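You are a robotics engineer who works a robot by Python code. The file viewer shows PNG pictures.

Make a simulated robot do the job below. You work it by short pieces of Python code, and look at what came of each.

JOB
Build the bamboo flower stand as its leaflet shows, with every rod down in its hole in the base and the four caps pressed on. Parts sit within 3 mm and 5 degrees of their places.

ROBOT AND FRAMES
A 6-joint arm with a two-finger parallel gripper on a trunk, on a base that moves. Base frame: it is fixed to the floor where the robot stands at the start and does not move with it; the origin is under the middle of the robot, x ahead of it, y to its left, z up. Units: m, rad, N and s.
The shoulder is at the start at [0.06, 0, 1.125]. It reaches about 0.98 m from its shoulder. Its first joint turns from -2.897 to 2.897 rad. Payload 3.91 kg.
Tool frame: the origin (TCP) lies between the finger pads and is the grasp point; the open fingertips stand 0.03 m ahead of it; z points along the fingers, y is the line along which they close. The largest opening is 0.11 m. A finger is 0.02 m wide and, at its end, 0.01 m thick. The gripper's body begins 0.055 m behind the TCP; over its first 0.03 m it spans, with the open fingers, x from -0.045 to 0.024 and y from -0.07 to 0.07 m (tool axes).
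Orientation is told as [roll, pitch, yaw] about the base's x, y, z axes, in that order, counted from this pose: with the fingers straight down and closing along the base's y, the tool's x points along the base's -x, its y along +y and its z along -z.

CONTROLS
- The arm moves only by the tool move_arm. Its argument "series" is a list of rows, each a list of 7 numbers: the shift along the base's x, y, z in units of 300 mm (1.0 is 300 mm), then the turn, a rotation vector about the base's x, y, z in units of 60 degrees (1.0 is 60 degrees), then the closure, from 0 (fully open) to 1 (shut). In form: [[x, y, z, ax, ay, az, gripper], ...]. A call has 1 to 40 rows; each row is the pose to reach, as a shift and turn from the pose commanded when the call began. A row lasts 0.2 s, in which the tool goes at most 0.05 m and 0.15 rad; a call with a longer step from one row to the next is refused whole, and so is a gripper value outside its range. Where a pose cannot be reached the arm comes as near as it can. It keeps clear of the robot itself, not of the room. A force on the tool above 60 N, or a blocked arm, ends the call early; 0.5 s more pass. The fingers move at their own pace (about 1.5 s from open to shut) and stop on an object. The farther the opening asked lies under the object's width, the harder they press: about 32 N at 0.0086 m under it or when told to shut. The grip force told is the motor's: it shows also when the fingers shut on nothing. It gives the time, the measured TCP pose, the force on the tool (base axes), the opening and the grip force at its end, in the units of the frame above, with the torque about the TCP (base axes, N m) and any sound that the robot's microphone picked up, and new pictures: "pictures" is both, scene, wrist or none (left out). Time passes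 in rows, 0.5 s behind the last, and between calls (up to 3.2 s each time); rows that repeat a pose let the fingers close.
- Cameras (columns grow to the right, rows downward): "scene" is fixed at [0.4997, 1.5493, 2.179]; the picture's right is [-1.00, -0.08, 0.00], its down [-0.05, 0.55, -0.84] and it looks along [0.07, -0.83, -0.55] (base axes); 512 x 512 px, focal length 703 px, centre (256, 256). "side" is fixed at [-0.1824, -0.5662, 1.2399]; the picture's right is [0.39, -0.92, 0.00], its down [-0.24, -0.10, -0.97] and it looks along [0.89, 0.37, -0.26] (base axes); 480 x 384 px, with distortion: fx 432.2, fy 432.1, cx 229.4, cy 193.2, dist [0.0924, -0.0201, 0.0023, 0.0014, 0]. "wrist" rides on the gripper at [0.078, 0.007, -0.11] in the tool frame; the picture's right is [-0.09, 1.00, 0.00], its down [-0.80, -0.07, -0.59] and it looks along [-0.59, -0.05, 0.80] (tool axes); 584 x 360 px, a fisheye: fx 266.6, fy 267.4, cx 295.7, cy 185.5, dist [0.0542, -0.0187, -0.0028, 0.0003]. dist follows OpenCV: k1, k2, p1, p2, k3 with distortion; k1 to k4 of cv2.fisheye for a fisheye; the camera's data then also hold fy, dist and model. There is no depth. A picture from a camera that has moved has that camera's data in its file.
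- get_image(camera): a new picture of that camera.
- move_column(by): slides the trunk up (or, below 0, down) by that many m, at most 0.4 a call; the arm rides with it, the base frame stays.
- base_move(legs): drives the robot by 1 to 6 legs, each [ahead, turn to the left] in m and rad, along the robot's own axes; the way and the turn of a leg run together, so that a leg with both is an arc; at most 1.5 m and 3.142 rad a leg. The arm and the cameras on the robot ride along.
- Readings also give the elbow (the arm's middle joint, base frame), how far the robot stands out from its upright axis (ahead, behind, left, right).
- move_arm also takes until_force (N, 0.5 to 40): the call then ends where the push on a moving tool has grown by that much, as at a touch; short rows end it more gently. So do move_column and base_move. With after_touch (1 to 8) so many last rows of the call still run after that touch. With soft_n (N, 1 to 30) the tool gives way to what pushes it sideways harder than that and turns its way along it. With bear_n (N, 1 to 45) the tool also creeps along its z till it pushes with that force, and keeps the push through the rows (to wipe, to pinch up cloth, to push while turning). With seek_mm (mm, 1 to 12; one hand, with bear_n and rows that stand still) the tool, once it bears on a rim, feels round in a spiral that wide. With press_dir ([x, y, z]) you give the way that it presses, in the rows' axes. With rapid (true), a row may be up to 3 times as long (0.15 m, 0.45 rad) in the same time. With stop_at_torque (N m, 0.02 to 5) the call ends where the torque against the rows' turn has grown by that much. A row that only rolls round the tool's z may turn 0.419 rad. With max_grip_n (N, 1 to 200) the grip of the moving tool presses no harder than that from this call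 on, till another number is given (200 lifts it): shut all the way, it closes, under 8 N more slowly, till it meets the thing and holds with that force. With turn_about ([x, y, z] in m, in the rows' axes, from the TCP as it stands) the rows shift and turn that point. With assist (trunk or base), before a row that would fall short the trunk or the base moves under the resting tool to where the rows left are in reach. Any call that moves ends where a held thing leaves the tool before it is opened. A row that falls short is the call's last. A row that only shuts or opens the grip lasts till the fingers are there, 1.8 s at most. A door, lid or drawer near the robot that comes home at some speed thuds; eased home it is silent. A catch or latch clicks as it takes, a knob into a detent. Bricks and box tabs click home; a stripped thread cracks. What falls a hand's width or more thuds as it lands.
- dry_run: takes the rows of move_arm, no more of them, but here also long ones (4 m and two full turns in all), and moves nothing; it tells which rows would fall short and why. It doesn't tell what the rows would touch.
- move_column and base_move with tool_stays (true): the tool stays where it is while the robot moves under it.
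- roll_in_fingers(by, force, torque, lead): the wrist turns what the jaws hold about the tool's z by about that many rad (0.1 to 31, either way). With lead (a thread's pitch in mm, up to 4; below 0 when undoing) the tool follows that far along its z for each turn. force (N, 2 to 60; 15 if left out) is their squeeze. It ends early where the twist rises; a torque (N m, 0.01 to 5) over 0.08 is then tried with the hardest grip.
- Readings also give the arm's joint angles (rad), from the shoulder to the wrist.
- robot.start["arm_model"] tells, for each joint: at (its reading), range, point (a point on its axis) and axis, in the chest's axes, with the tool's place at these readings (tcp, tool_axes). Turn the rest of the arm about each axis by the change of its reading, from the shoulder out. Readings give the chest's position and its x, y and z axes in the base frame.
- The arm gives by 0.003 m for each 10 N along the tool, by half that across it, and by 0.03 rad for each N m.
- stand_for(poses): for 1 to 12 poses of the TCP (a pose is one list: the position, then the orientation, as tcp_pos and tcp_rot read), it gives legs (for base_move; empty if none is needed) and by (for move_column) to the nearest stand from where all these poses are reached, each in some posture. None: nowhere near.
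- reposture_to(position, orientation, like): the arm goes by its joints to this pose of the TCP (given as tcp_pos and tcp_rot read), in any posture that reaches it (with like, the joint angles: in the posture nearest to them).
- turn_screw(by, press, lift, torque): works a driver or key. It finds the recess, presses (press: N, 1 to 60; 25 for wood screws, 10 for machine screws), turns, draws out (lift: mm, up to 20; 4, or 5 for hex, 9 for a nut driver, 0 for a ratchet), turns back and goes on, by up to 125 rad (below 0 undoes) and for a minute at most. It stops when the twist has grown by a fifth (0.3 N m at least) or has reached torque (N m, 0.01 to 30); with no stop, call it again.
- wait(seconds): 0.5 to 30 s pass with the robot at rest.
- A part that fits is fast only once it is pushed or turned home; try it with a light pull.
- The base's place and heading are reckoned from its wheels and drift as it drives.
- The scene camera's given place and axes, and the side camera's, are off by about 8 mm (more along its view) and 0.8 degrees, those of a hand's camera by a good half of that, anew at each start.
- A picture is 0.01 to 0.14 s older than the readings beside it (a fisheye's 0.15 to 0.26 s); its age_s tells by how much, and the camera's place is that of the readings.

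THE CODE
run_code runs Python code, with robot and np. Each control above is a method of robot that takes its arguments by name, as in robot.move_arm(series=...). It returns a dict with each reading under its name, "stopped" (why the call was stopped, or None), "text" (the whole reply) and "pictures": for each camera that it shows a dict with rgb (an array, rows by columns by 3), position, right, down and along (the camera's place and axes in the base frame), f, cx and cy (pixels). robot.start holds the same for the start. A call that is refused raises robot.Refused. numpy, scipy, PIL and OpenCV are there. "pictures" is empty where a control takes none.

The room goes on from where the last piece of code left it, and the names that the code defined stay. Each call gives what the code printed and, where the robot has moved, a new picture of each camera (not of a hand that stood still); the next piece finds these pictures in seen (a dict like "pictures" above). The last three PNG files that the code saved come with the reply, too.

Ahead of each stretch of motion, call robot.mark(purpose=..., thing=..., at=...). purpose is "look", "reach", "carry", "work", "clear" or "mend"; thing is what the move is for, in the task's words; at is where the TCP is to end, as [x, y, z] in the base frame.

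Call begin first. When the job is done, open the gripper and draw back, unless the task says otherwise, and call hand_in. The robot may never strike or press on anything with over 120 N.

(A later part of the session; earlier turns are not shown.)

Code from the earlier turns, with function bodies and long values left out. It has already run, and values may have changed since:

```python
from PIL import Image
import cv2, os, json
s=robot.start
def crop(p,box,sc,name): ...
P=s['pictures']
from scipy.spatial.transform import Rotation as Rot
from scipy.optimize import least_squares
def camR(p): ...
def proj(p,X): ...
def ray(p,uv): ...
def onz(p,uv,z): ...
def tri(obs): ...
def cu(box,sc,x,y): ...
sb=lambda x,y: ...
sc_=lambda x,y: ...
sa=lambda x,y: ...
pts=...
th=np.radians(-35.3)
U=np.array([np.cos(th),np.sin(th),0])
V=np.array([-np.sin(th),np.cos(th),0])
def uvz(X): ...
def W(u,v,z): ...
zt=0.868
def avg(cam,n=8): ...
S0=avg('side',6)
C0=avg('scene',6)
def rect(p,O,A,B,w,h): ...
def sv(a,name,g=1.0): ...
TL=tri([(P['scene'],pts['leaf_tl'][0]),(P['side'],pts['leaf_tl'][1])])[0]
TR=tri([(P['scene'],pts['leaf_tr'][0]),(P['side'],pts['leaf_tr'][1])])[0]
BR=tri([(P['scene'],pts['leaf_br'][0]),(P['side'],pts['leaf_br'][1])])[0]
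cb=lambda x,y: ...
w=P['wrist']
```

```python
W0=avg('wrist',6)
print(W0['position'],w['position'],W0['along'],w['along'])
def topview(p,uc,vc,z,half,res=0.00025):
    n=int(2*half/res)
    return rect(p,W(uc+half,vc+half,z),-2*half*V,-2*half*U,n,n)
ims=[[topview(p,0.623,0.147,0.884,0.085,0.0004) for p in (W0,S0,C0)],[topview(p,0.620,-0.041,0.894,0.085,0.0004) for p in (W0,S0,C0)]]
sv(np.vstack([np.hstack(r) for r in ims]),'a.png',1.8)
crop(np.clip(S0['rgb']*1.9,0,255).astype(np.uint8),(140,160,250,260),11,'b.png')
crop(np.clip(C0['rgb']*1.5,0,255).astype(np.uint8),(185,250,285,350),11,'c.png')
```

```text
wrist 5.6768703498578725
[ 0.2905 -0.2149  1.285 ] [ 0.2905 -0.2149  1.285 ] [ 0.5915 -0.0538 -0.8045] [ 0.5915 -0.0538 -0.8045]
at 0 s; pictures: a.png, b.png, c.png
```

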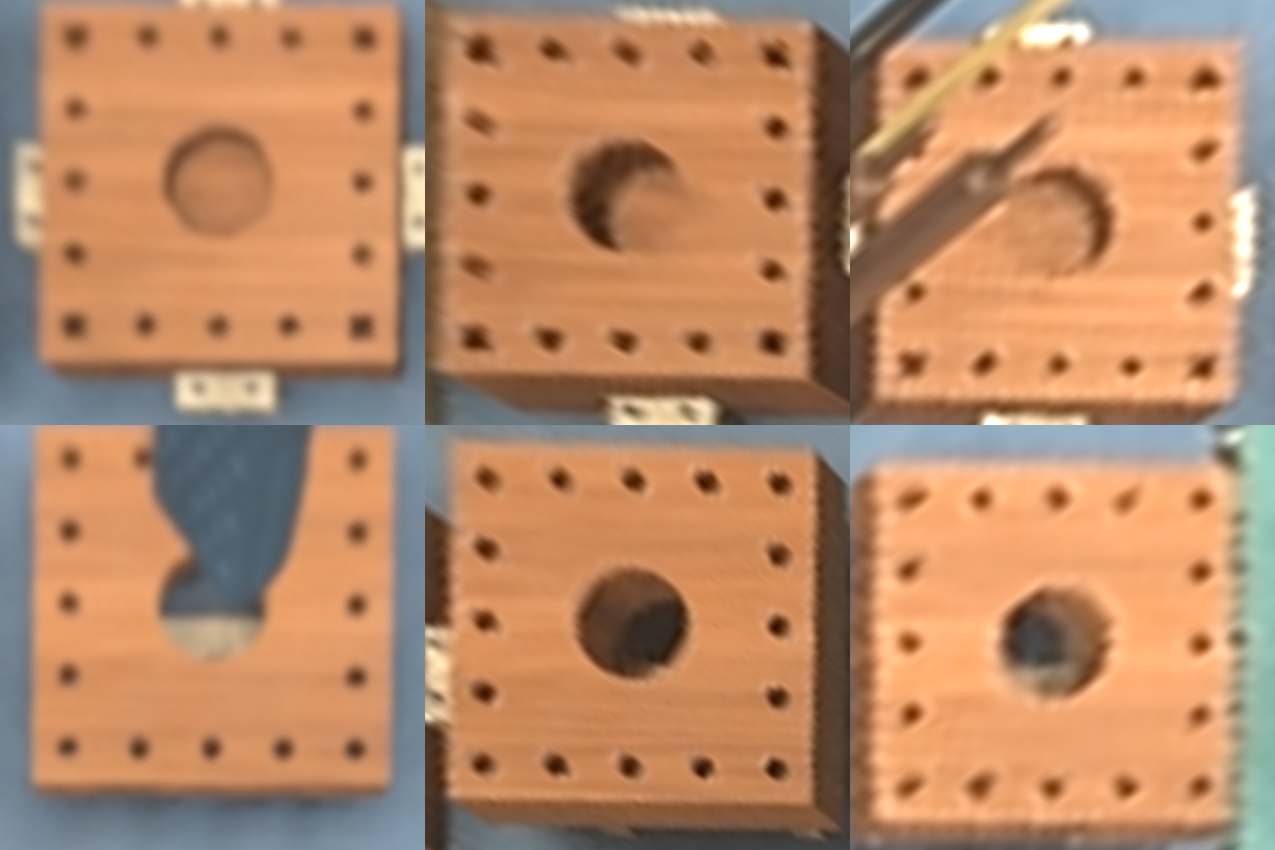

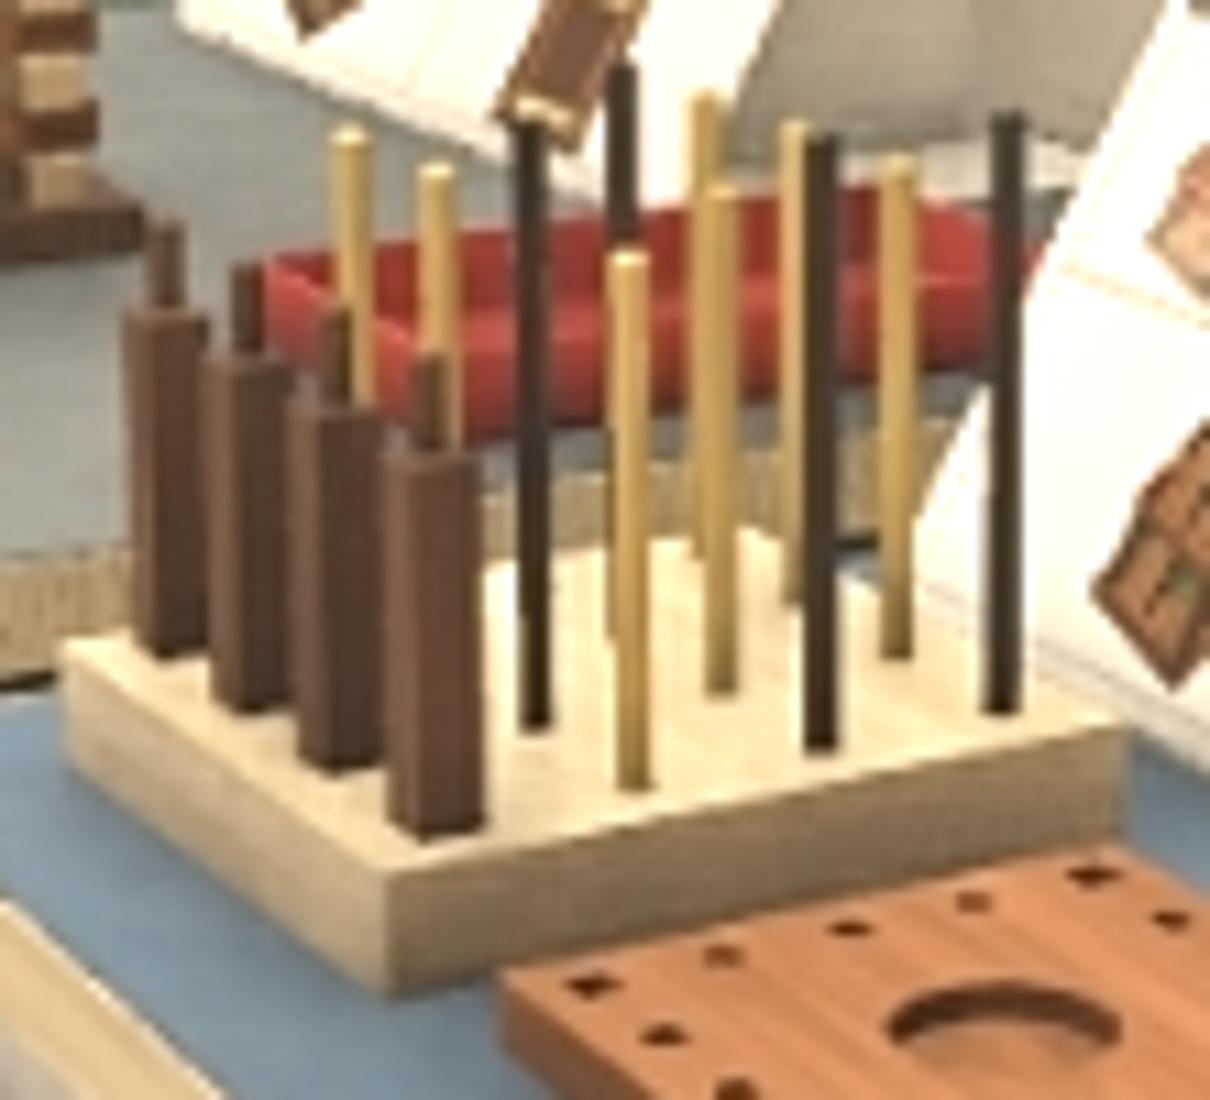

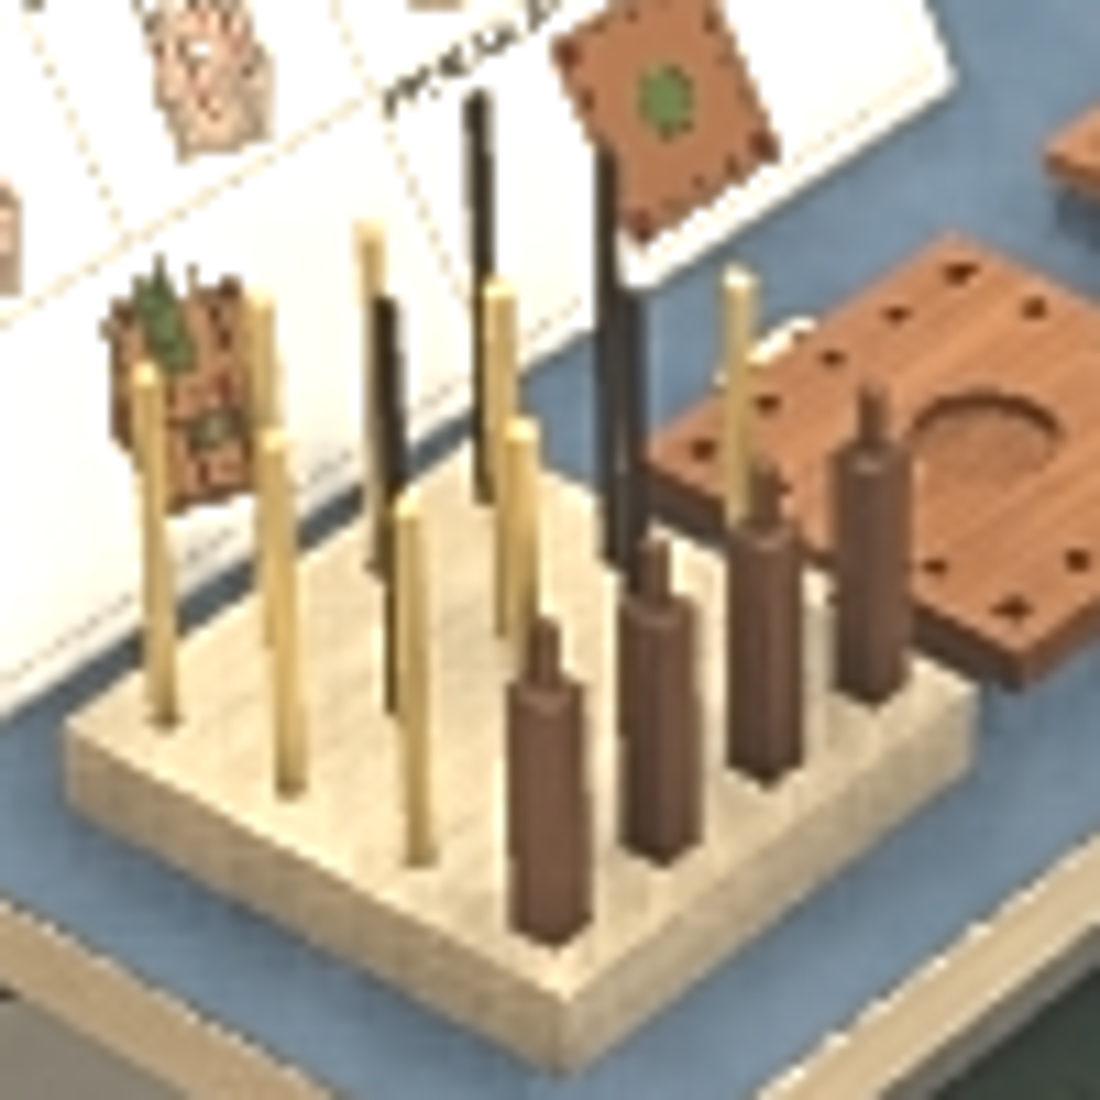

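```python
R_DOWN=np.diag([-1.,1,-1])
def Rtool(rpy): return Rot.from_euler('xyz',rpy).as_matrix()@R_DOWN
def Ryaw(a,tilt=0,roll=0):
    # a: yaw (deg) relative to table heading; tilt about the closing axis, roll about hand's forward axis
    return (Rot.from_euler('z',th+np.radians(a))*Rot.from_euler('y',np.radians(tilt))*Rot.from_euler('x',np.radians(roll))).as_matrix()@R_DOWN
class St: pass
cmd=St();cmd.p=np.array(s['tcp_pos']);cmd.R=R_DOWN.copy();cmd.gap=0.11
LOG=[]
def G(gap): return float(np.clip(1-gap/0.11,0,1))
def plan(wps,vmax=0.2,acc=0.35,blend=0.03,wmax=0.6,hold=0,vend=None):
    # wps: list of (pos,R or None,gap or None); returns poses per 0.2 s row
    ps=[cmd.p]+[np.array(a[0],float) for a in wps];Rs=[cmd.R];gs=[cmd.gap]
    for a in wps:
        Rs.append(a[1] if len(a)>1 and a[1] is not None else Rs[-1]);gs.append(a[2] if len(a)>2 and a[2] is not None else gs[-1])
    rv=[Rot.from_matrix(R@cmd.R.T).as_rotvec() for R in Rs]
    Q=np.array([np.r_[p,r*vmax/wmax,g] for p,r,g in zip(ps,rv,gs)])
    L=np.maximum(np.linalg.norm(np.diff(Q[:,:6],axis=0),axis=1),1e-6)
    bl=blend if hasattr(blend,'__len__') else [blend]*len(Q)
    pts_=[Q[0]]
    for i in range(1,len(Q)-1):
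        b=min(bl[i-1],L[i-1]*0.5,L[i]*0.5)
        A=Q[i]+(Q[i-1]-Q[i])*b/L[i-1];B=Q[i]+(Q[i+1]-Q[i])*b/L[i]
        for t in np.linspace(0,1,9): pts_.append((1-t)**2*A+2*t*(1-t)*Q[i]+t*t*B)
    pts_.append(Q[-1]);pts_=np.array(pts_)
    S=np.r_[0,np.cumsum(np.maximum(np.linalg.norm(np.diff(pts_[:,:6],axis=0),axis=1),1e-9))]
    sg=np.linspace(0,S[-1],400);D=np.stack([np.interp(sg,S,pts_[:,k]) for k in range(7)],1);ds=sg[1]
    T=np.gradient(D[:,:3],axis=0)/ds;kap=np.linalg.norm(np.gradient(T,axis=0),axis=1)/ds
    kap=np.convolve(kap,np.ones(9)/9,'same')
    v=np.minimum(vmax,np.sqrt(acc/np.maximum(kap,1e-6)));v=np.maximum(v,min(0.04,vmax));v[0]=v[-1]=0.004
    for i in range(1,400): v[i]=min(v[i],np.sqrt(v[i-1]**2+2*acc*ds))
    for i in range(398,-1,-1): v[i]=min(v[i],np.sqrt(v[i+1]**2+2*acc*0.6*ds))
    tt=np.r_[0,np.cumsum(2*ds/(v[1:]+v[:-1]))];n=max(1,int(np.ceil(tt[-1]/0.2)))
    tq=np.arange(1,n+1)/n*tt[-1];Z=np.stack([np.interp(tq,tt,D[:,k]) for k in range(7)],1)
    rows=[list(np.r_[(z[:3]-cmd.p)/0.3,z[3:6]*wmax/vmax/np.radians(60),G(z[6])]) for z in Z]
    rows+= [rows[-1]]*hold
    return [[float(x) for x in r] for r in rows],(ps[-1],Rs[-1],gs[-1])
def rep(r,tag=''):
    p=np.array(r['tcp_pos']);Rm=Rtool(r['tcp_rot']);F=np.array(r['contact_force'])
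    LOG.append(dict(r=r,p=cmd.p.copy(),R=cmd.R.copy(),tag=tag))
    print(f"{tag} t={r['t']} uvz={uvz(p)[0]} dcmd={(uvz(p-cmd.p)[0]*1000).round(1)} drot={(uvz(Rot.from_matrix(Rm@cmd.R.T).as_rotvec())[0]*1000).round(1)} F={uvz(F)[0].round(1)} T={uvz(np.array(r['wrist_torque']))[0].round(2)} gap={r['finger_gap']} gf={r['grasp_force']} chest={r['chest position'][2]} stop={r['stopped']}")
    known=('t:','tcp_','contact_force','wrist_torque','finger_gap','grasp_force','joint angles','elbow','trunk travel','robot x','stands out','chest ')
    ex=[l for l in r['text'].split('\n') if not l.startswith(known)]
    if ex: print('   ',ex)
def go(wps,tag='',kw={},**k):
    rows,end=plan(wps,**k)
    r=robot.move_arm(series=rows,**kw)
    if r['stopped'] is None: cmd.p,cmd.R,cmd.gap=end
    else: cmd.p=np.array(r['tcp_pos']);cmd.R=end[1];cmd.gap=end[2]
    rep(r,tag);return r
def dry(wps,**k):
    rows,_=plan(wps,**k);r=robot.dry_run(series=rows);print(len(rows),r['text'])
def avg(cam,n=6):
    rs=[robot.get_image(camera=cam) for _ in range(n)];ps=[r['pictures'][cam] for r in rs]
    q=dict(ps[-1]);q['rgb']=np.mean([p['rgb'].astype(float) for p in ps],0);q['cam']=cam;q['cp']=cmd.p.copy();q['cR']=cmd.R.copy()
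    q['tp']=rs[-1].get('tcp_pos');q['tr']=rs[-1].get('tcp_rot');q['t']=rs[-1].get('t');return q
print(robot.get_image(camera='wrist')['text'])
for q,c in ((W0,'wrist'),(S0,'side'),(C0,'scene')): q['cam']=c;q['cp']=cmd.p.copy();q['cR']=cmd.R.copy()
print(uvz(cmd.p))
robot.mark(purpose='reach',thing='first post',at=list(W(0.565,0.269,0.985)))
r=go([(W(0.575,0.17,1.09),Ryaw(0),0.075)],'over base')
W1=avg('wrist');S1=avg('side',3);C1=avg('scene',3)
print(W1['position'],r['tcp_pos'],r['tcp_rot'],(W1['position']-r['tcp_pos'])@Rtool(r['tcp_rot']),(W1['position']-cmd.p)@cmd.R,(W0['position']-s['tcp_pos'])@Rtool(s['tcp_rot']))
print(camR(W1)@Rtool(r['tcp_rot']),camR(W0)@Rtool(s['tcp_rot']))
crop(np.clip(W1['rgb']*1.5,0,255).astype(np.uint8),(0,0,584,360),2.4,'a.png')
```

```text
taken
[[0.4299 0.0308 1.1735]]
over base t=2.9 uvz=[0.5745 0.1698 1.0901] dcmd=[-0.5 -0.2  0.1] drot=[-3.   2.   1.1] F=[-0.7 -0.  -0.2] T=[-0.06 -0.02  0.03] gap=0.0751 gf=0.0 chest=1.1253 stop=None
    ["joints allow a turn about the tool's z of: [2.618, -3.142]"]
[ 0.5077 -0.1418  1.2008] [0.567, -0.1934, 1.0901] [-0.003, 0.002, -0.615] [ 0.0784  0.0076 -0.1106] [ 0.0787  0.0077 -0.1108] [ 0.0782  0.0082 -0.1114]
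[[-0.0868  0.9962  0.0017]
 [-0.802  -0.0687 -0.5934]
 [-0.591  -0.0529  0.805 ]] [[-0.0866  0.9962  0.0011]
 [-0.801  -0.069  -0.5947]
 [-0.5924 -0.0524  0.804 ]]
at 3 s; pictures: scene, wrist, side, a.png
```

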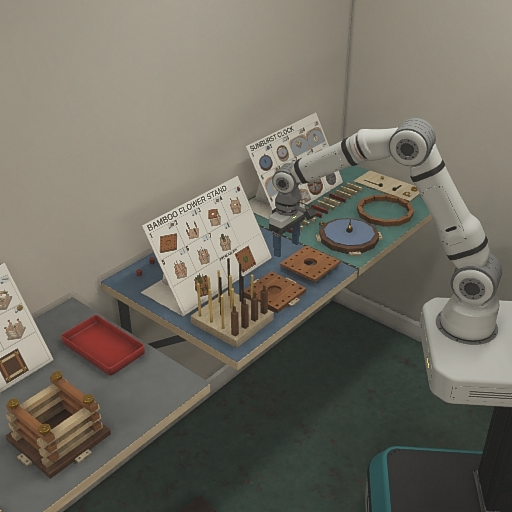

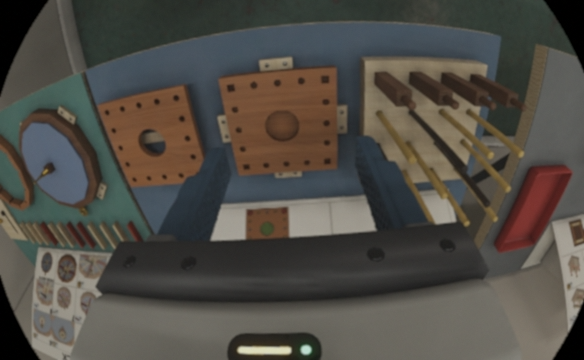

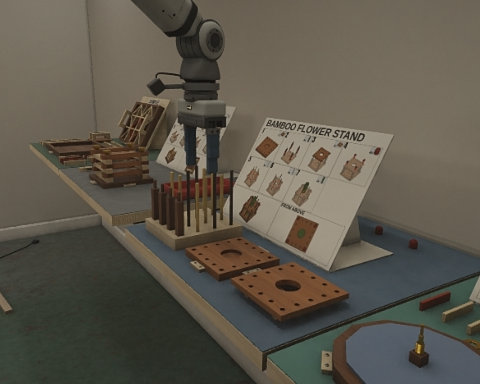

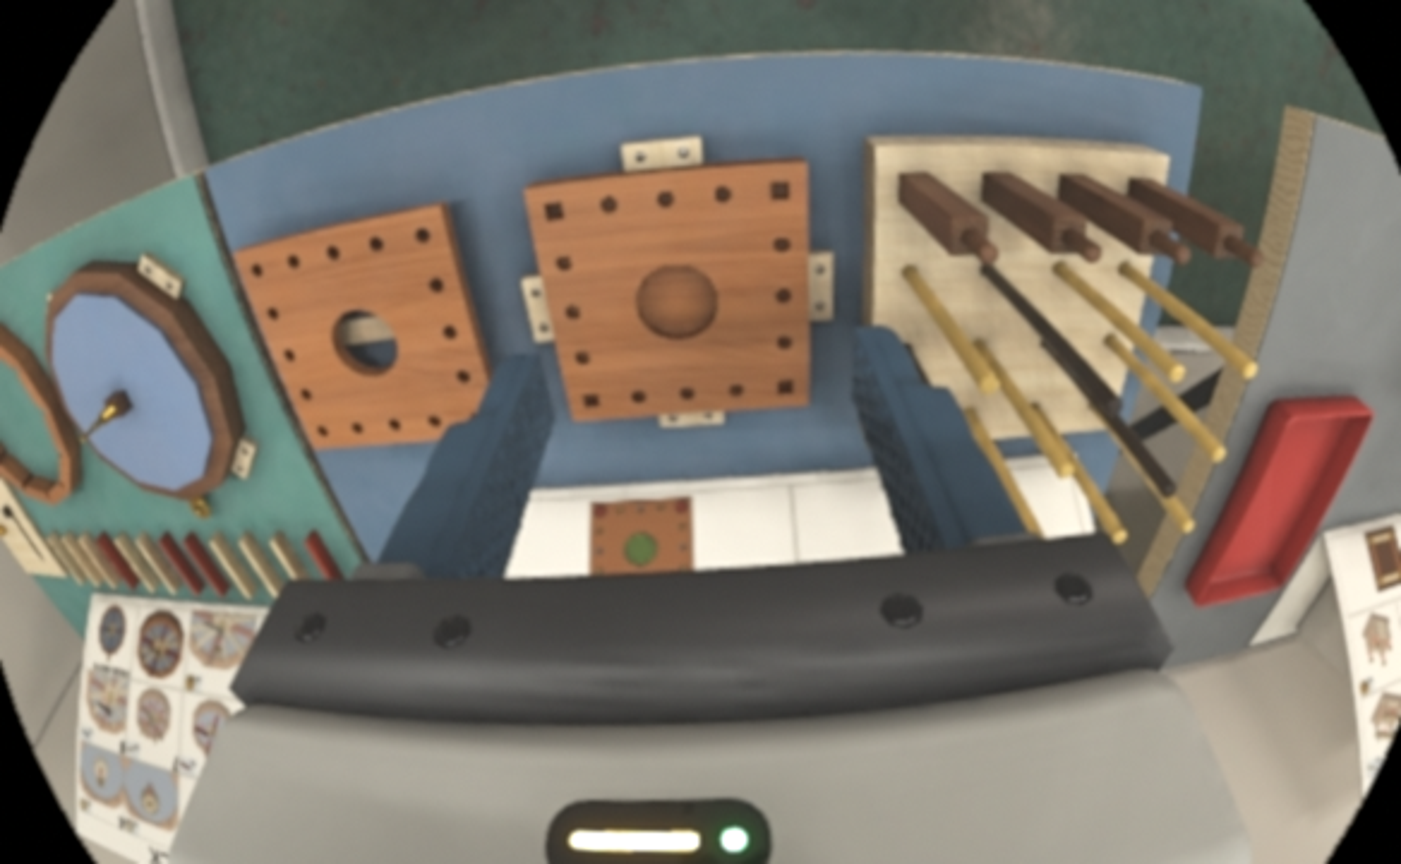

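```python
from scipy import ndimage as ndi
IDX=[(i,j) for i in range(-2,3) for j in range(-2,3) if max(abs(i),abs(j))==2]
PAR=dict(wrist=np.zeros(6),side=np.zeros(6),scene=np.zeros(6),base=np.array([0.632,0.150,0.884,0.0]),top=np.array([0.630,-0.041,0.894,0.0]),pitch=np.array([0.0288]))
def cor(q,par=None):
    par=par or PAR;d=par[q['cam']];Rc=camR(q);o=dict(q)
    Rn=Rot.from_rotvec(d[3:]).as_matrix()@Rc
    o['position']=q['position']+d[:3]@Rc;o['right'],o['down'],o['along']=Rn
    return o
def hole(name,i,j,par=None,dz=0):
    par=par or PAR;u,v,z,a=par[name][:4];p=par['pitch'][0]
    if len(par[name])>4: z=z+par[name][4]*i*p+par[name][5]*j*p
    return W(u+p*(i*np.cos(a)-j*np.sin(a)),v+p*(i*np.sin(a)+j*np.cos(a)),z+dz)
def blob(q,X,rad=0.0075,search=0.004):
    # centroid of a dark spot near X in X's plane; returns pixel
    res=0.00025;X=X.copy();half=0.016;n=int(2*half/res)
    a=uvz(X)[0];T=topview(q,a[0],a[1],a[2],half,res)[:,:,0]**2.2
    g=(np.arange(n)+.5)*res-half;gx,gy=np.meshgrid(g,g)
    sm=ndi.gaussian_filter(T,6);sm[np.hypot(gx,gy)>search]=1e12;k=np.unravel_index(np.argmin(sm),sm.shape);c=np.array([gx[k],gy[k]])
    for _ in range(8):
        d=np.hypot(gx-c[0],gy-c[1]);ring=(d>rad)&(d<rad+0.002);bg=np.median(T[ring])
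        wgt=np.clip(bg*0.85-T,0,None)*np.clip((rad-d)/0.001,0,1)
        if wgt.sum()==0: return None
        c=np.array([(wgt*gx).sum(),(wgt*gy).sum()])/wgt.sum()
    qual=np.std(T[ring])/bg;con=1-T[d<0.0015].mean()/bg
    return proj(q,W(a[0]-c[1],a[1]-c[0],a[2]))[0],qual,con
OBS=[]
def addholes(q,name,off=(0,0),skip=(),search=0.004,qmax=0.2,sig=None,key=None,rad=0.0075):
    n=0;qc=cor(q)
    for (i,j) in IDX:
        if (i,j) in skip: continue
        X=hole(name,i,j)+W(off[0],off[1],0);px=proj(qc,X)[0]
        if not(5<px[0]<q['rgb'].shape[1]-5 and 5<px[1]<q['rgb'].shape[0]-5): continue
        b=blob(qc,X,rad=rad,search=search)
        if b is None or b[1]>qmax or b[2]<0.35: continue
        OBS.append(dict(q=q,f=(lambda par,name=name,i=i,j=j:hole(name,i,j,par)),px=b[0],sig=sig or (0.15 if q['cam']=='wrist' else 0.25),tag=(key or q['cam'],name,i,j)));n+=1
    print(key,name,n)
PRI=dict(wrist=np.r_[[0.004]*3,[0.008]*3],side=np.r_[0.008,0.008,0.012,[0.014]*3],scene=np.r_[0.008,0.008,0.012,[0.014]*3])
EXTRA=[]
def solve(keys=None,show=True):
    keys=keys or list(PAR);sz=[len(PAR[k]) for k in keys];x0=np.concatenate([PAR[k] for k in keys])
    def unp(x):
        par=dict(PAR);o=0
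        for k,n in zip(keys,sz): par[k]=x[o:o+n];o+=n
        return par
    groups={}
    for o in OBS: groups.setdefault(id(o['q']),[]).append(o)
    def resid(par):
        out=[]
        for g in groups.values():
            qc=cor(g[0]['q'],par);out.append(proj(qc,np.array([o['f'](par) for o in g]))-np.array([o['px'] for o in g]))
        return out
    sig=np.concatenate([[o['sig'] for o in g] for g in groups.values()])[:,None]
    def f(x):
        par=unp(x);return np.concatenate([(np.vstack(resid(par))/sig).ravel()]+[par[k]/PRI[k] for k in PRI if k in keys]+[e(par) for e in EXTRA])
    R=least_squares(f,x0,loss='soft_l1',f_scale=1.5,x_scale=0.001);par=unp(R.x);PAR.update(par)
    C=np.linalg.pinv(R.jac.T@R.jac);sd=unp(np.sqrt(np.diag(C)))
    if show:
        for k in keys: print(k,(PAR[k]*1000).round(2),'+-',(sd[k]*1000).round(2))
        for g,r_ in zip(groups.values(),resid(PAR)): print('  ',g[0]['tag'][0],len(g),'rms',np.sqrt((r_**2).mean()).round(3),'mean',r_.mean(0).round(2),'max',np.abs(r_).max().round(2))
    return R
ims=[topview(W1,0.632,0.15,0.884,0.085,0.0003),topview(W1,0.63,-0.041,0.894,0.085,0.0003)]
sv(np.hstack(ims),'a.png',1.8)
addholes(W0,'base',(0.003,-0.005),key='W0');addholes(W0,'top',(0.004,0.0),key='W0')
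addholes(S0,'base',(-0.002,-0.001),key='S0');addholes(S0,'top',(-0.005,0.0),key='S0')
addholes(C0,'base',(-0.012,-0.002),key='C0');addholes(C0,'top',(-0.012,0.003),key='C0')
addholes(W1,'base',(0.002,-0.004),key='W1',search=0.006);addholes(W1,'top',(0.002,0.0),key='W1',search=0.006)
solve();
```

```text
W0 base 16
W0 top 13
S0 base 16
S0 top 16
C0 base 13
C0 top 16
W1 base 16
W1 top 15
wrist [ 6.22 -2.4  -1.12 -4.04 -5.73 -1.12] +- [1.34 2.56 3.11 1.23 2.45 3.17]
side [-1.65  3.42 -7.08  5.16 -2.93  9.09] +- [2.95 3.8  3.02 1.62 3.83 2.08]
scene [ -1.12  -0.46 -40.73   2.25   6.41  -1.73] +- [ 6.88  5.91 10.31  2.55  2.83  3.66]
base [633.47 153.94 872.34  -4.66] +- [1.15 0.96 3.84 3.88]
top [632.22 -36.2  882.09  -5.27] +- [0.59 0.48 3.83 3.88]
pitch [29.44] +- [0.11]
   W0 29 rms 0.089 mean [ 0.   -0.01] max 0.27
   S0 32 rms 0.082 mean [-0. -0.] max 0.19
   C0 29 rms 0.084 mean [-0. -0.] max 0.28
   W1 31 rms 0.108 mean [0.   0.01] max 0.46
at 3 s; pictures: a.png
```

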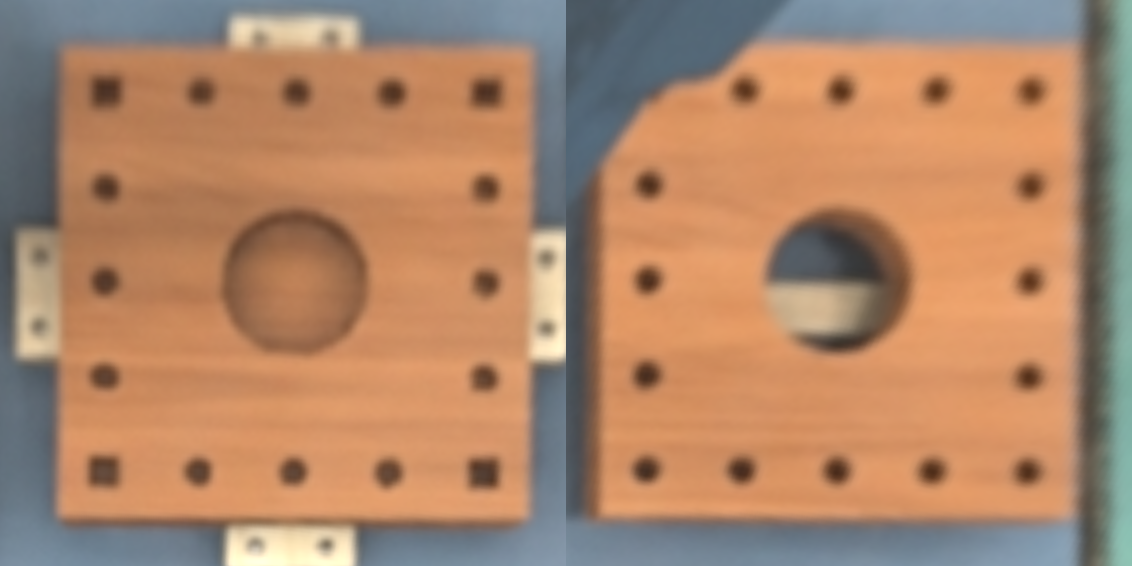

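```python
from PIL import ImageDraw
def show(q,box,sc,name,lines=(),pts=(),g=1.6,ret=False):
    im=Image.fromarray(np.clip(q['rgb']*g,0,255).astype(np.uint8)).crop(box);im=im.resize((int(im.width*sc),int(im.height*sc)),Image.BICUBIC)
    d=ImageDraw.Draw(im);T=lambda uv:(uv+0.5-np.array(box[:2]))*sc
    for ln in lines:
        X,col=ln if isinstance(ln,tuple) else (ln,'lime');X=np.array(X)
        Xs=np.vstack([np.linspace(X[k],X[k+1],6) for k in range(len(X)-1)])
        d.line([tuple(a) for a in T(proj(q,Xs))],fill=col,width=1)
    for X in pts:
        a=T(proj(q,X)[0]);d.ellipse([a[0]-2,a[1]-2,a[0]+2,a[1]+2],outline='cyan')
    if ret: return np.array(im)
    im.save(name)
MOUNT_R=(camR(W1)@Rtool(r['tcp_rot'])+camR(W0)@Rtool(s['tcp_rot']))/2;uu,_,vv=np.linalg.svd(MOUNT_R);MOUNT_R=uu@vv
MOUNT_P=np.array([0.0782,0.0074,-0.1104])
def toolpose(q):
    R=camR(q).T@MOUNT_R;uu,_,vv=np.linalg.svd(R);R=uu@vv;return q['position']-R@MOUNT_P,R
def fingerlines(p,R,gap):
    L=[]
    for sg in (-1,1):
        y0=sg*gap/2;y1=sg*(gap/2+0.01)
        L.append([p+R@np.array(a) for a in [(0.01,y0,-0.04),(0.01,y0,0.03),(-0.01,y0,0.03),(-0.01,y0,-0.04)]])
        L.append([p+R@np.array(a) for a in [(0.01,y0,0.03),(0.01,y1,0.03),(0.01,y1,0.0)]])
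    return L
out=[]
for q,gap in ((W0,0.11),(W1,0.0751)):
    p,R=toolpose(q);L=fingerlines(p,R,gap)
    o=show(cor(q),(120,115,460,250),4.2,None,lines=L,g=2.2,ret=True);out.append(o)
Image.fromarray(np.vstack(out)).save('a.png')
out=[]
for q,qw,gap,box in ((S0,W0,0.11,(100,40,220,160)),(S1,W1,0.0751,(150,80,270,200))):
    p,R=toolpose(qw);L=fingerlines(p,R,gap);out.append(show(cor(q),box,6,None,lines=L,g=2.0,ret=True))
Image.fromarray(np.hstack(out)).save('b.png')
out=[]
for q,qw,gap,box in ((C0,W0,0.11,(325,175,395,245)),(C1,W1,0.0751,(255,190,325,260))):
    p,R=toolpose(qw);L=fingerlines(p,R,gap);out.append(show(cor(q),box,10,None,lines=L,g=1.6,ret=True))
Image.fromarray(np.hstack(out)).save('c.png')
```

```text
at 3 s; pictures: a.png, b.png, c.png
```

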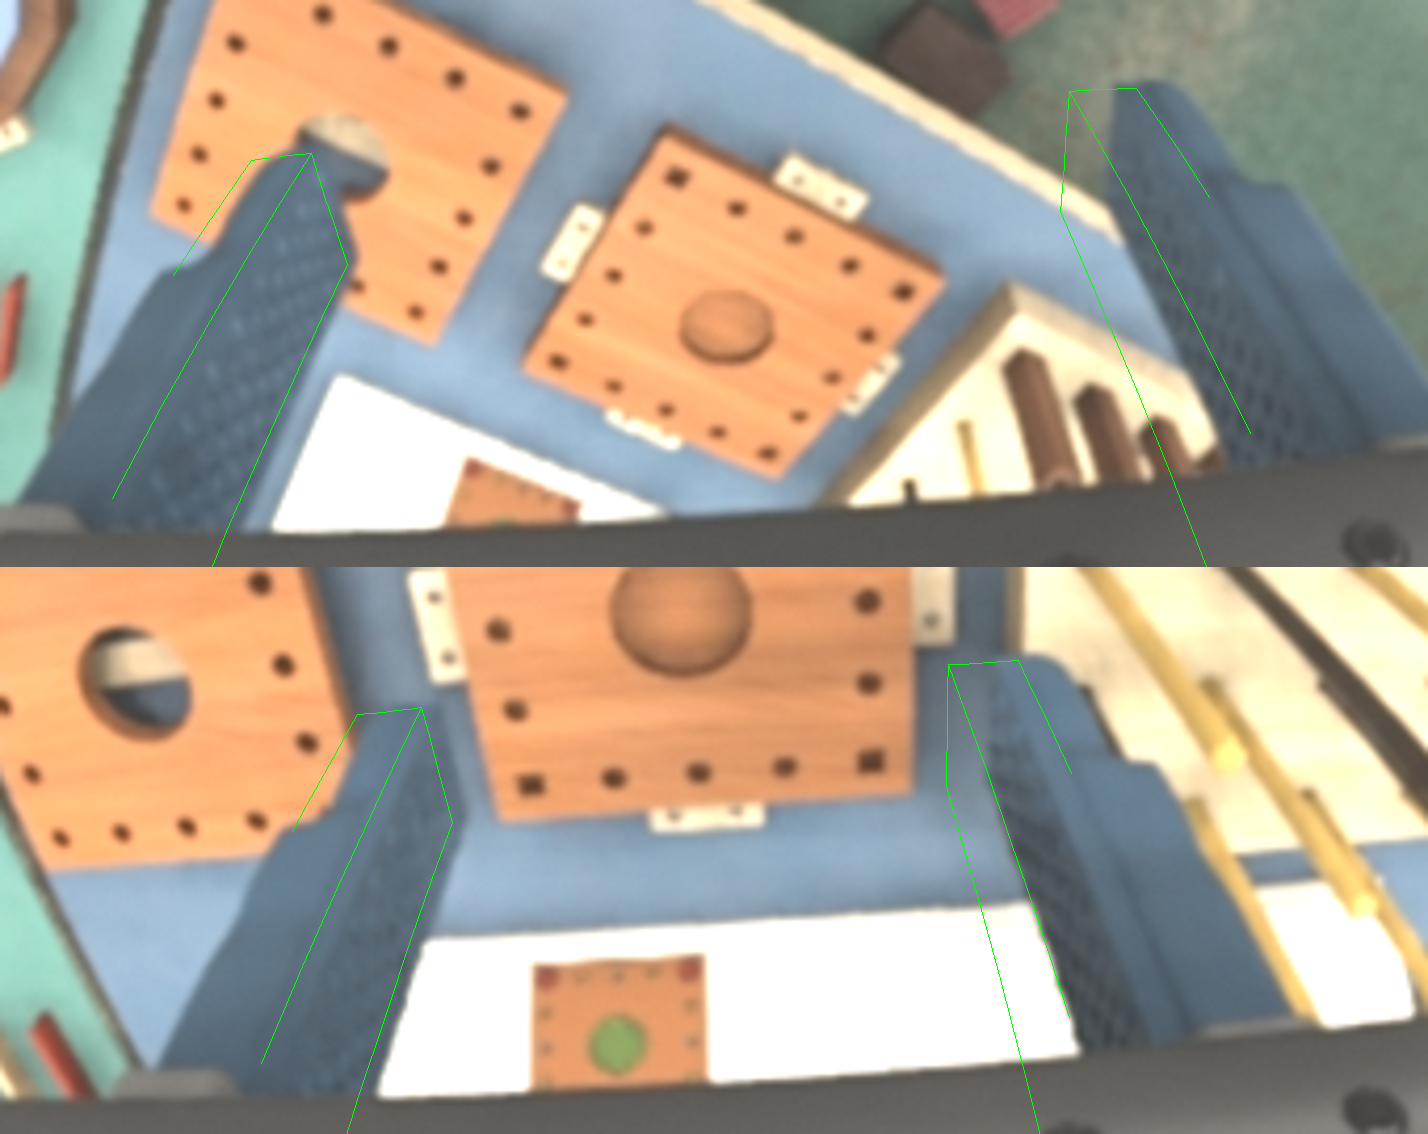

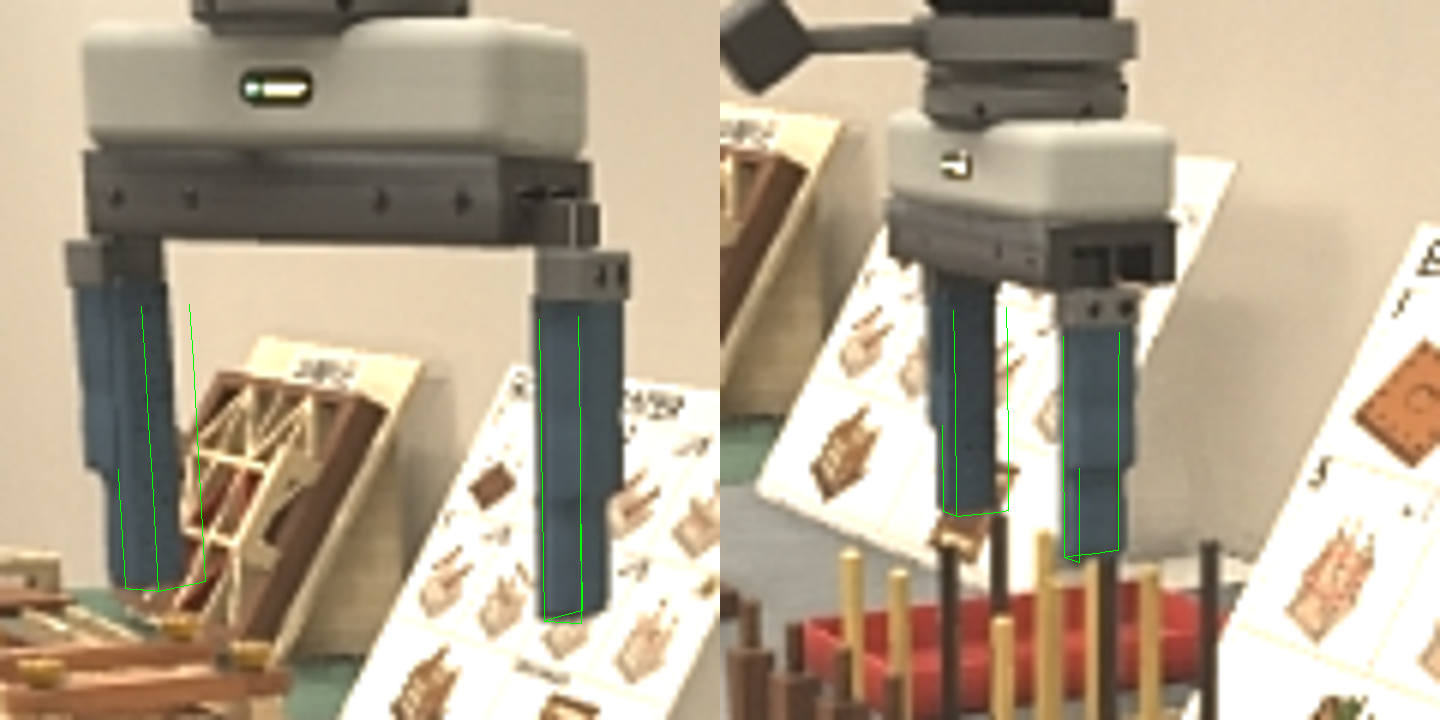

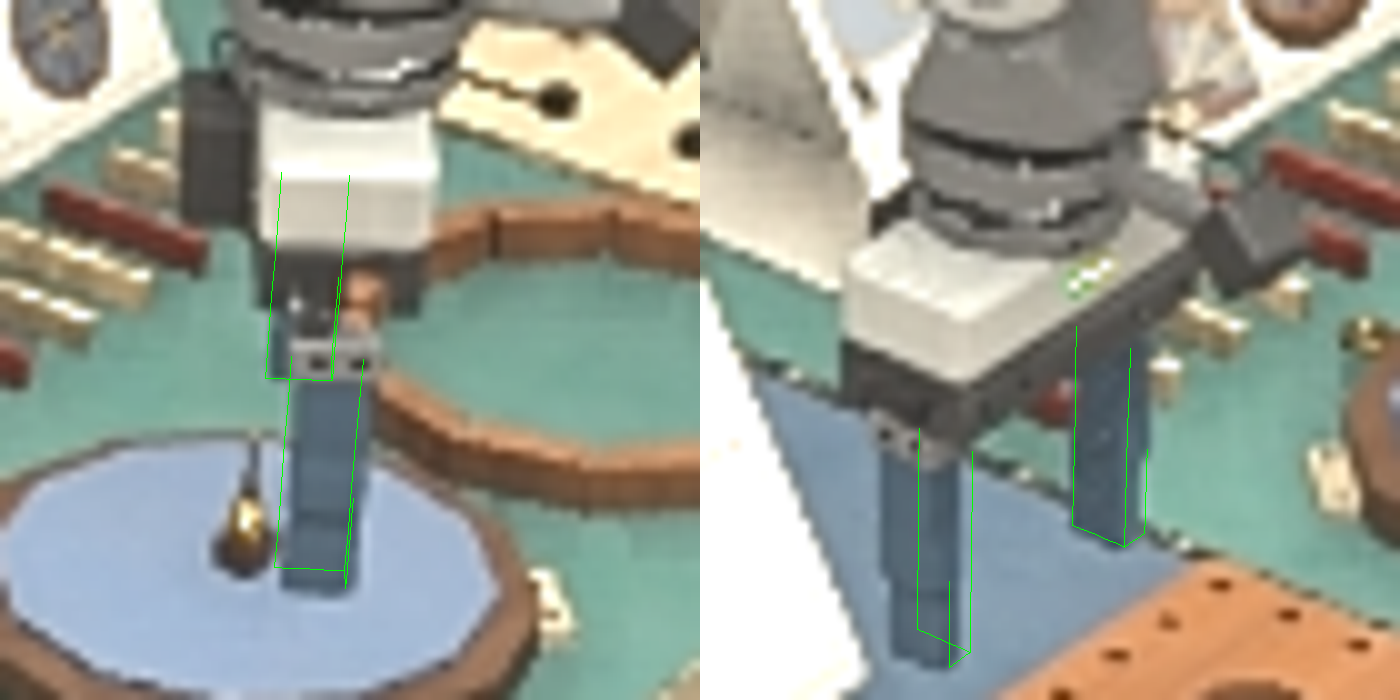

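```python
def cor(q,par=None):
    par=par or PAR;d=par[q['cam']].copy();Rc=camR(q);o=dict(q)
    if q.get('nk') in par and not q.get('_nonoise'): d=d+par[q['nk']]
    Rn=Rot.from_rotvec(d[3:]).as_matrix()@Rc
    o['position']=q['position']+d[:3]@Rc;o['right'],o['down'],o['along']=Rn
    return o
def addnoise(q,key,sp=0.0003,sr=0.0007):
    q['nk']='n'+key;PAR[q['nk']]=np.zeros(6);PRI[q['nk']]=np.r_[[sp]*3,[sr]*3]
addnoise(W0,'W0');addnoise(W1,'W1')
PRI['side'][2]=0.02;PRI['scene'][2]=0.025
PAR['fing']=np.zeros(4);PRI['fing']=np.array([0.003,0.001,0.001,0.001])
def fpt(qw,gap,sg,near):
    p,R=toolpose(qw)
    return lambda par: p+R@np.array([(0.01+par['fing'][1])*near+par['fing'][3]*0,sg*(gap/2+par['fing'][0]),0.03+par['fing'][2]])
cw=lambda x,y:cu((120,115),4.2,x,y)
W0f=dict(W0);W0f['_nonoise']=True;W1f=dict(W1);W1f['_nonoise']=True
for q,gap,L in ((W0f,0.11,[(-1,1,318,150),(-1,-1,357,262),(1,1,1115,86),(1,-1,1107,198)]),(W1f,0.0751,[(-1,1,437,136),(-1,-1,465,248),(1,1,998,93),(1,-1,988,208)])):
    for sg,near,x,y in L: OBS.append(dict(q=q,f=fpt(q,gap,sg,near),px=cw(x,y),sig=0.6,tag=('fing',)))
# side camera: far finger's inner-far corner, near finger's inner-near corner
for q,qw,gap,box,ox,L in ((S0,W0,0.11,(100,40),0,[(1,-1,184,583),(-1,1,536,617)]),(S1,W1,0.0751,(150,80),720,[(1,-1,996,513),(-1,1,1060,556)])):
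    for sg,near,x,y in L: OBS.append(dict(q=q,f=fpt(qw,gap,sg,near),px=cu(box,6,x-ox,y),sig=0.5,tag=('S1',)))
solve();
for o in OBS[-12:]: print(o['tag'],(proj(cor(o['q']),o['f'](PAR))[0]-o['px']).round(2))
crop(np.clip(W1['rgb']*1.7,0,255).astype(np.uint8),(350,45,540,235),7,'a.png')
```

```text
wrist [ 1.82 -1.71  1.34 -3.13 -5.87 -2.1 ] +- [0.31 0.64 1.17 1.41 1.52 1.76]
side [ 0.48  3.18 -1.73  5.17 -3.94  8.67] +- [1.73 1.53 2.18 1.49 2.21 1.56]
scene [  0.52  -3.36 -17.72   2.19   6.03  -2.57] +- [5.84 5.81 7.73 2.54 2.58 2.7 ]
base [634.35 149.73 874.72  -5.59] +- [0.59 0.44 1.28 2.1 ]
top [632.94 -38.48 884.33  -6.35] +- [0.6  0.57 1.28 2.14]
pitch [29.15] +- [0.08]
nW0 [ 0.06 -0.32  0.19 -0.84 -0.31  0.22] +- [0.28 0.36 0.32 0.87 0.66 0.59]
nW1 [ 0.04  0.33 -0.28  0.81  0.18 -0.1 ] +- [0.29 0.34 0.35 0.85 0.66 0.57]
fing [ 1.78 -0.5  -0.12  0.  ] +- [0.31 0.17 0.97 1.  ]
   W0 29 rms 0.084 mean [ 0.   -0.01] max 0.26
   S0 34 rms 0.127 mean [ 0.01 -0.  ] max 0.56
   C0 29 rms 0.083 mean [-0. -0.] max 0.25
   W1 31 rms 0.101 mean [0.   0.01] max 0.42
   fing 4 rms 0.669 mean [ 0.19 -0.12] max 1.12
   fing 4 rms 0.381 mean [-0.17  0.06] max 0.68
   S1 2 rms 0.358 mean [-0.23 -0.15] max 0.56
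('fing',) [ 1.11 -0.14]
('fing',) [-0.05 -1.12]
('fing',) [ 0.27 -0.04]
('fing',) [-0.58  0.81]
('fing',) [-0.38  0.25]
('fing',) [-0.23  0.04]
('fing',) [-0.68 -0.22]
('fing',) [0.59 0.18]
('S1',) [-0.27 -0.56]
('S1',) [0.37 0.36]
('S1',) [-0.15 -0.56]
('S1',) [-0.32  0.27]
at 3 s; pictures: a.png
```

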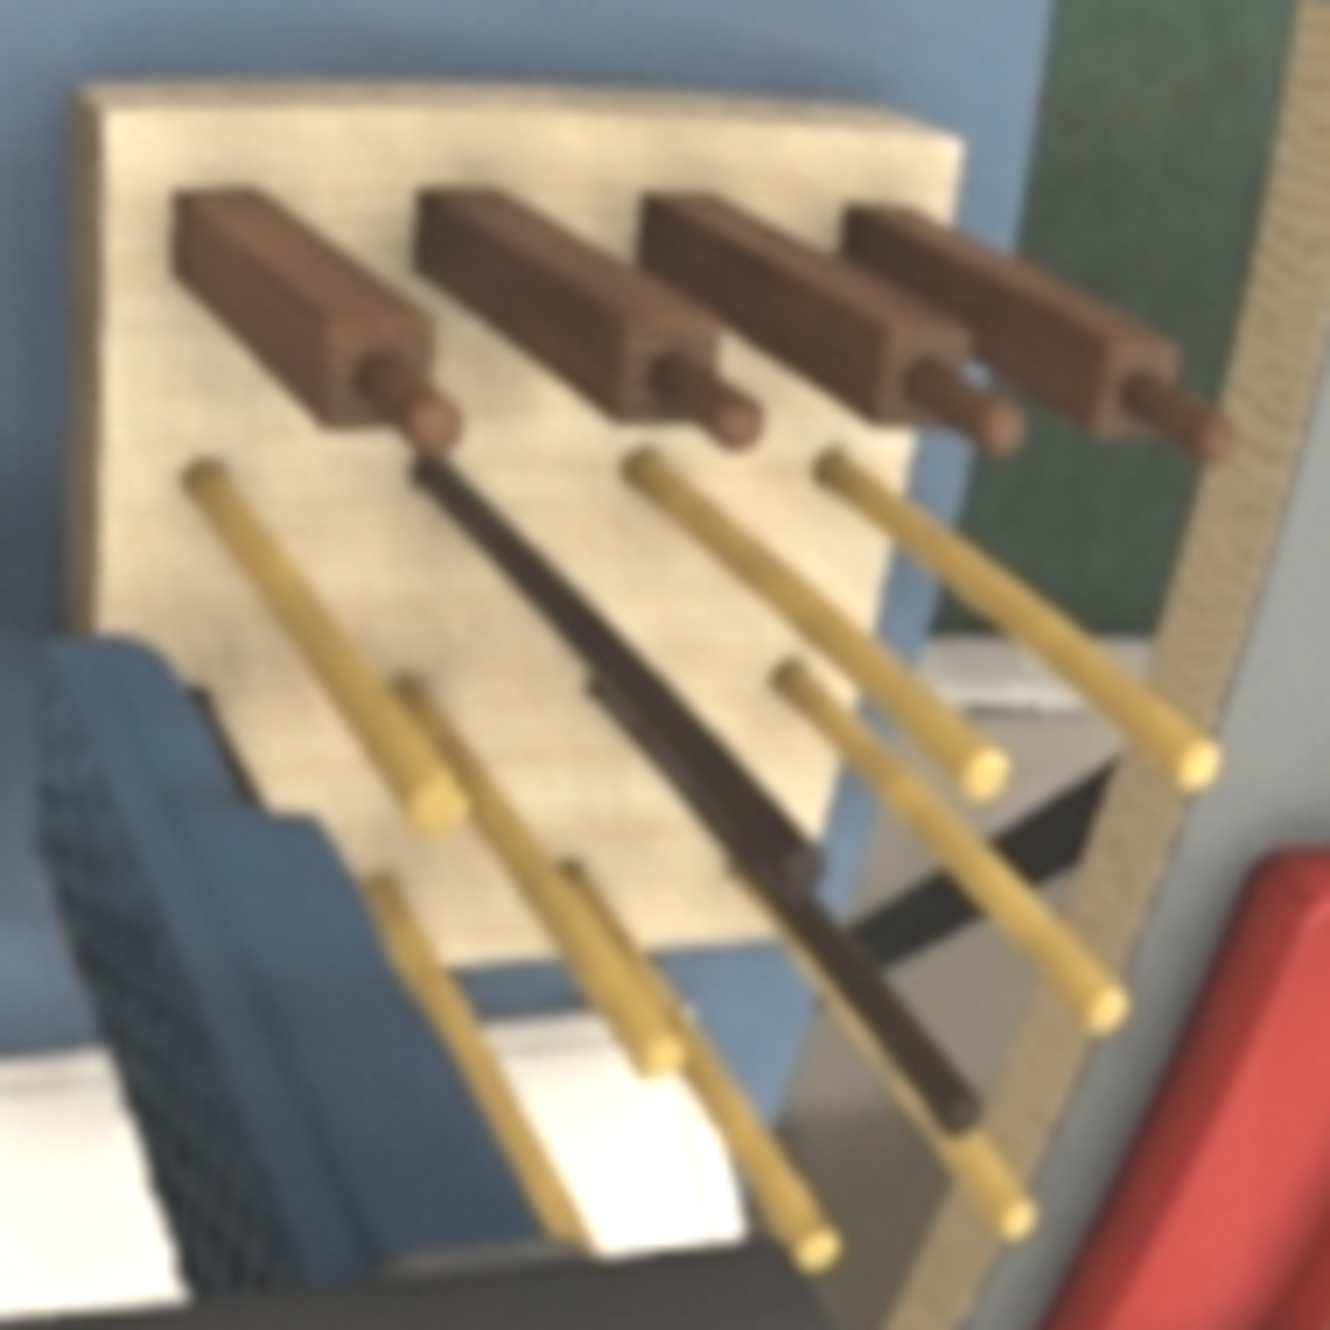

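```python
DARK={(1,1),(2,0),(2,2),(3,0)}
PAR['rack']=np.array([0.572,0.272,-0.005,0.045,0.045,0.89,0.99,1.0,1.02])
for a in range(4):
    for b in range(4): PAR[f't{a}{b}']=np.zeros(2);PRI[f't{a}{b}']=np.array([0.001,0.001])*(0.5 if a==0 else 1.2)
def rackpt(a,b,top,par=None,z=None):
    par=par or PAR;u,v,y,pu,pv,z0,zp,zl,zd=par['rack'];zt_=zp if a==0 else zd if (a,b) in DARK else zl
    zz=z if z is not None else (zt_ if top else z0);t=par[f't{a}{b}']*(zz-z0+0.01)/(zt_-z0+0.01)
    return W(u+a*pu*np.cos(y)-b*pv*np.sin(y)+t[0],v+a*pu*np.sin(y)+b*pv*np.cos(y)+t[1],zz)
def addrack(q,box,sc,tops,bots,sig,key):
    for top,D in ((1,tops),(0,bots)):
        for k,(x,y) in D.items():
            a,b=int(k[0]),int(k[1]);OBS.append(dict(q=q,f=(lambda par,a=a,b=b,top=top:rackpt(a,b,top,par)),px=cu(box,sc,x,y),sig=sig*(1 if top else 1.4),tag=(key,'rack',k,top)))
addrack(W1,(350,45),7,{'00':(435,422),'01':(738,424),'02':(1000,427),'03':(1216,440),'10':(438,803),'11':(800,872),'12':(983,773),'13':(1196,765),'21':(661,1052),'22':(958,1113),'23':(1104,1007),'32':(816,1249),'33':(1015,1217)},
 {'10':(204,478),'11':(427,470),'12':(641,467),'13':(828,466),'21':(405,690),'22':(600,685),'23':(788,677),'31':(381,888),'32':(568,875)},0.35,'W1')
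addrack(S0,(140,160),11,{'00':(429,357),'01':(334,308),'02':(246,267),'03':(163,228),'10':(627,258),'11':(530,125),'12':(436,170),'13':(349,135),'20':(820,140),'21':(722,192),'22':(621,68),'30':(1009,118),'31':(899,162),'32':(797,125),'33':(706,97)},
 {'10':(635,786),'11':(536,725),'20':(820,748),'21':(721,690),'30':(1001,708),'31':(897,653)},0.3,'S0')
addrack(C0,(185,250),11,{'00':(873,393),'01':(766,470),'02':(654,545),'03':(543,625),'10':(737,277),'12':(520,432),'13':(410,505),'21':(499,290),'23':(275,438),'31':(368,228),'32':(260,298),'33':(146,374),'30':(477,98),'20':(607,155),'22':(386,300),'11':(628,293)},
 {'13':(421,860),'23':(291,792),'33':(163,717),'30':(487,497)},0.35,'C0')
solve();
def boxlines(c,hu,hv,z0,z1,yaw=0):
    cs=[c+(U*np.cos(yaw)+V*np.sin(yaw))*a*hu+(-U*np.sin(yaw)+V*np.cos(yaw))*b*hv for a,b in ((1,1),(1,-1),(-1,-1),(-1,1))]
    lo=[np.r_[x[:2],z0] for x in cs];hi=[np.r_[x[:2],z1] for x in cs]
    return [lo+lo[:1],hi+hi[:1]]+[[a,b] for a,b in zip(lo,hi)]
q1=cor(W1);s0=cor(S0)
cW=lambda x,y:cu((350,45),7,x,y);cS=lambda x,y:cu((140,160),11,x,y)
print('shoulder front-right',uvz(tri([(q1,cW(325,320)),(s0,cS(420,462))])[0]))
print('bottom corners',uvz(onz(q1,[cW(173,192),cW(252,188),cW(174,268)],PAR['rack'][5])))
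L=[]
for b in range(4): L+=boxlines(rackpt(0,b,0),0.008,0.008,PAR['rack'][5],PAR['rack'][6]-0.018,PAR['rack'][2])
show(q1,(350,45,540,135),7,'a.png',lines=L,g=1.7);show(s0,(140,170,200,250),12,'b.png',lines=L,g=1.9)
```

```text
wrist [ 1.74 -1.47  1.2  -4.22 -6.22 -2.07] +- [0.29 0.63 1.14 1.23 1.44 1.72]
side [ 1.22  2.92 -1.98  5.64 -2.75  9.77] +- [1.67 1.47 2.12 1.38 2.11 1.35]
scene [  0.34   0.5  -13.32   0.68   5.86  -0.91] +- [4.83 3.98 7.02 1.78 2.18 2.29]
base [634.28 149.75 874.61  -5.33] +- [0.59 0.42 1.27 2.06]
top [632.91 -38.52 884.31  -5.77] +- [0.6  0.55 1.26 2.1 ]
pitch [29.15] +- [0.08]
nW0 [ 0.04 -0.26  0.18 -0.56 -0.25  0.31] +- [0.28 0.33 0.32 0.74 0.65 0.6 ]
nW1 [ 0.01  0.5  -0.25  0.67  0.18 -0.18] +- [0.29 0.39 0.34 0.79 0.66 0.58]
fing [ 1.82 -0.51 -0.16  0.  ] +- [0.3  0.17 0.97 1.  ]
rack [ 573.42  274.01   12.64   46.28   44.26  886.82  986.98 1002.45 1021.88] +- [0.69 0.68 3.4  0.22 0.23 1.35 1.21 1.2  1.19]
t00 [-0.11 -0.02] +- [0.36 0.36]
t01 [ 0.22 -0.05] +- [0.33 0.34]
t02 [0.01 0.14] +- [0.33 0.37]
t03 [0.13 0.12] +- [0.36 0.41]
t10 [-0.42  0.06] +- [0.43 0.46]
t11 [0.69 0.27] +- [0.42 0.46]
t12 [-0.11 -0.05] +- [0.4  0.49]
t13 [ 0.09 -0.17] +- [0.46 0.59]
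t20 [-0.2  -0.12] +- [0.66 0.8 ]
t21 [-0.68 -0.01] +- [0.58 0.47]
t22 [ 0.04 -0.44] +- [0.49 0.53]
t23 [-0.29 -0.38] +- [0.52 0.6 ]
t30 [ 0.29 -0.2 ] +- [0.71 0.81]
t31 [0.4  0.49] +- [0.7  0.81]
t32 [-0.08 -0.05] +- [0.55 0.55]
t33 [-0.18 -0.22] +- [0.58 0.61]
   W0 29 rms 0.086 mean [ 0.   -0.01] max 0.27
   S0 55 rms 0.163 mean [-0.01  0.01] max 0.7
   C0 49 rms 0.138 mean [0.01 0.  ] max 0.44
   W1 53 rms 0.161 mean [0.   0.03] max 0.61
   fing 4 rms 0.682 mean [ 0.21 -0.16] max 1.18
   fing 4 rms 0.373 mean [-0.14  0.02] max 0.64
   S1 2 rms 0.362 mean [-0.05 -0.26] max 0.69
shoulder front-right [[0.5664 0.2649 0.9684]]
bottom corners [[0.5668 0.2666 0.8868]
 [0.5662 0.2806 0.8868]
 [0.5802 0.2672 0.8868]]
at 3 s; pictures: a.png, b.png
```

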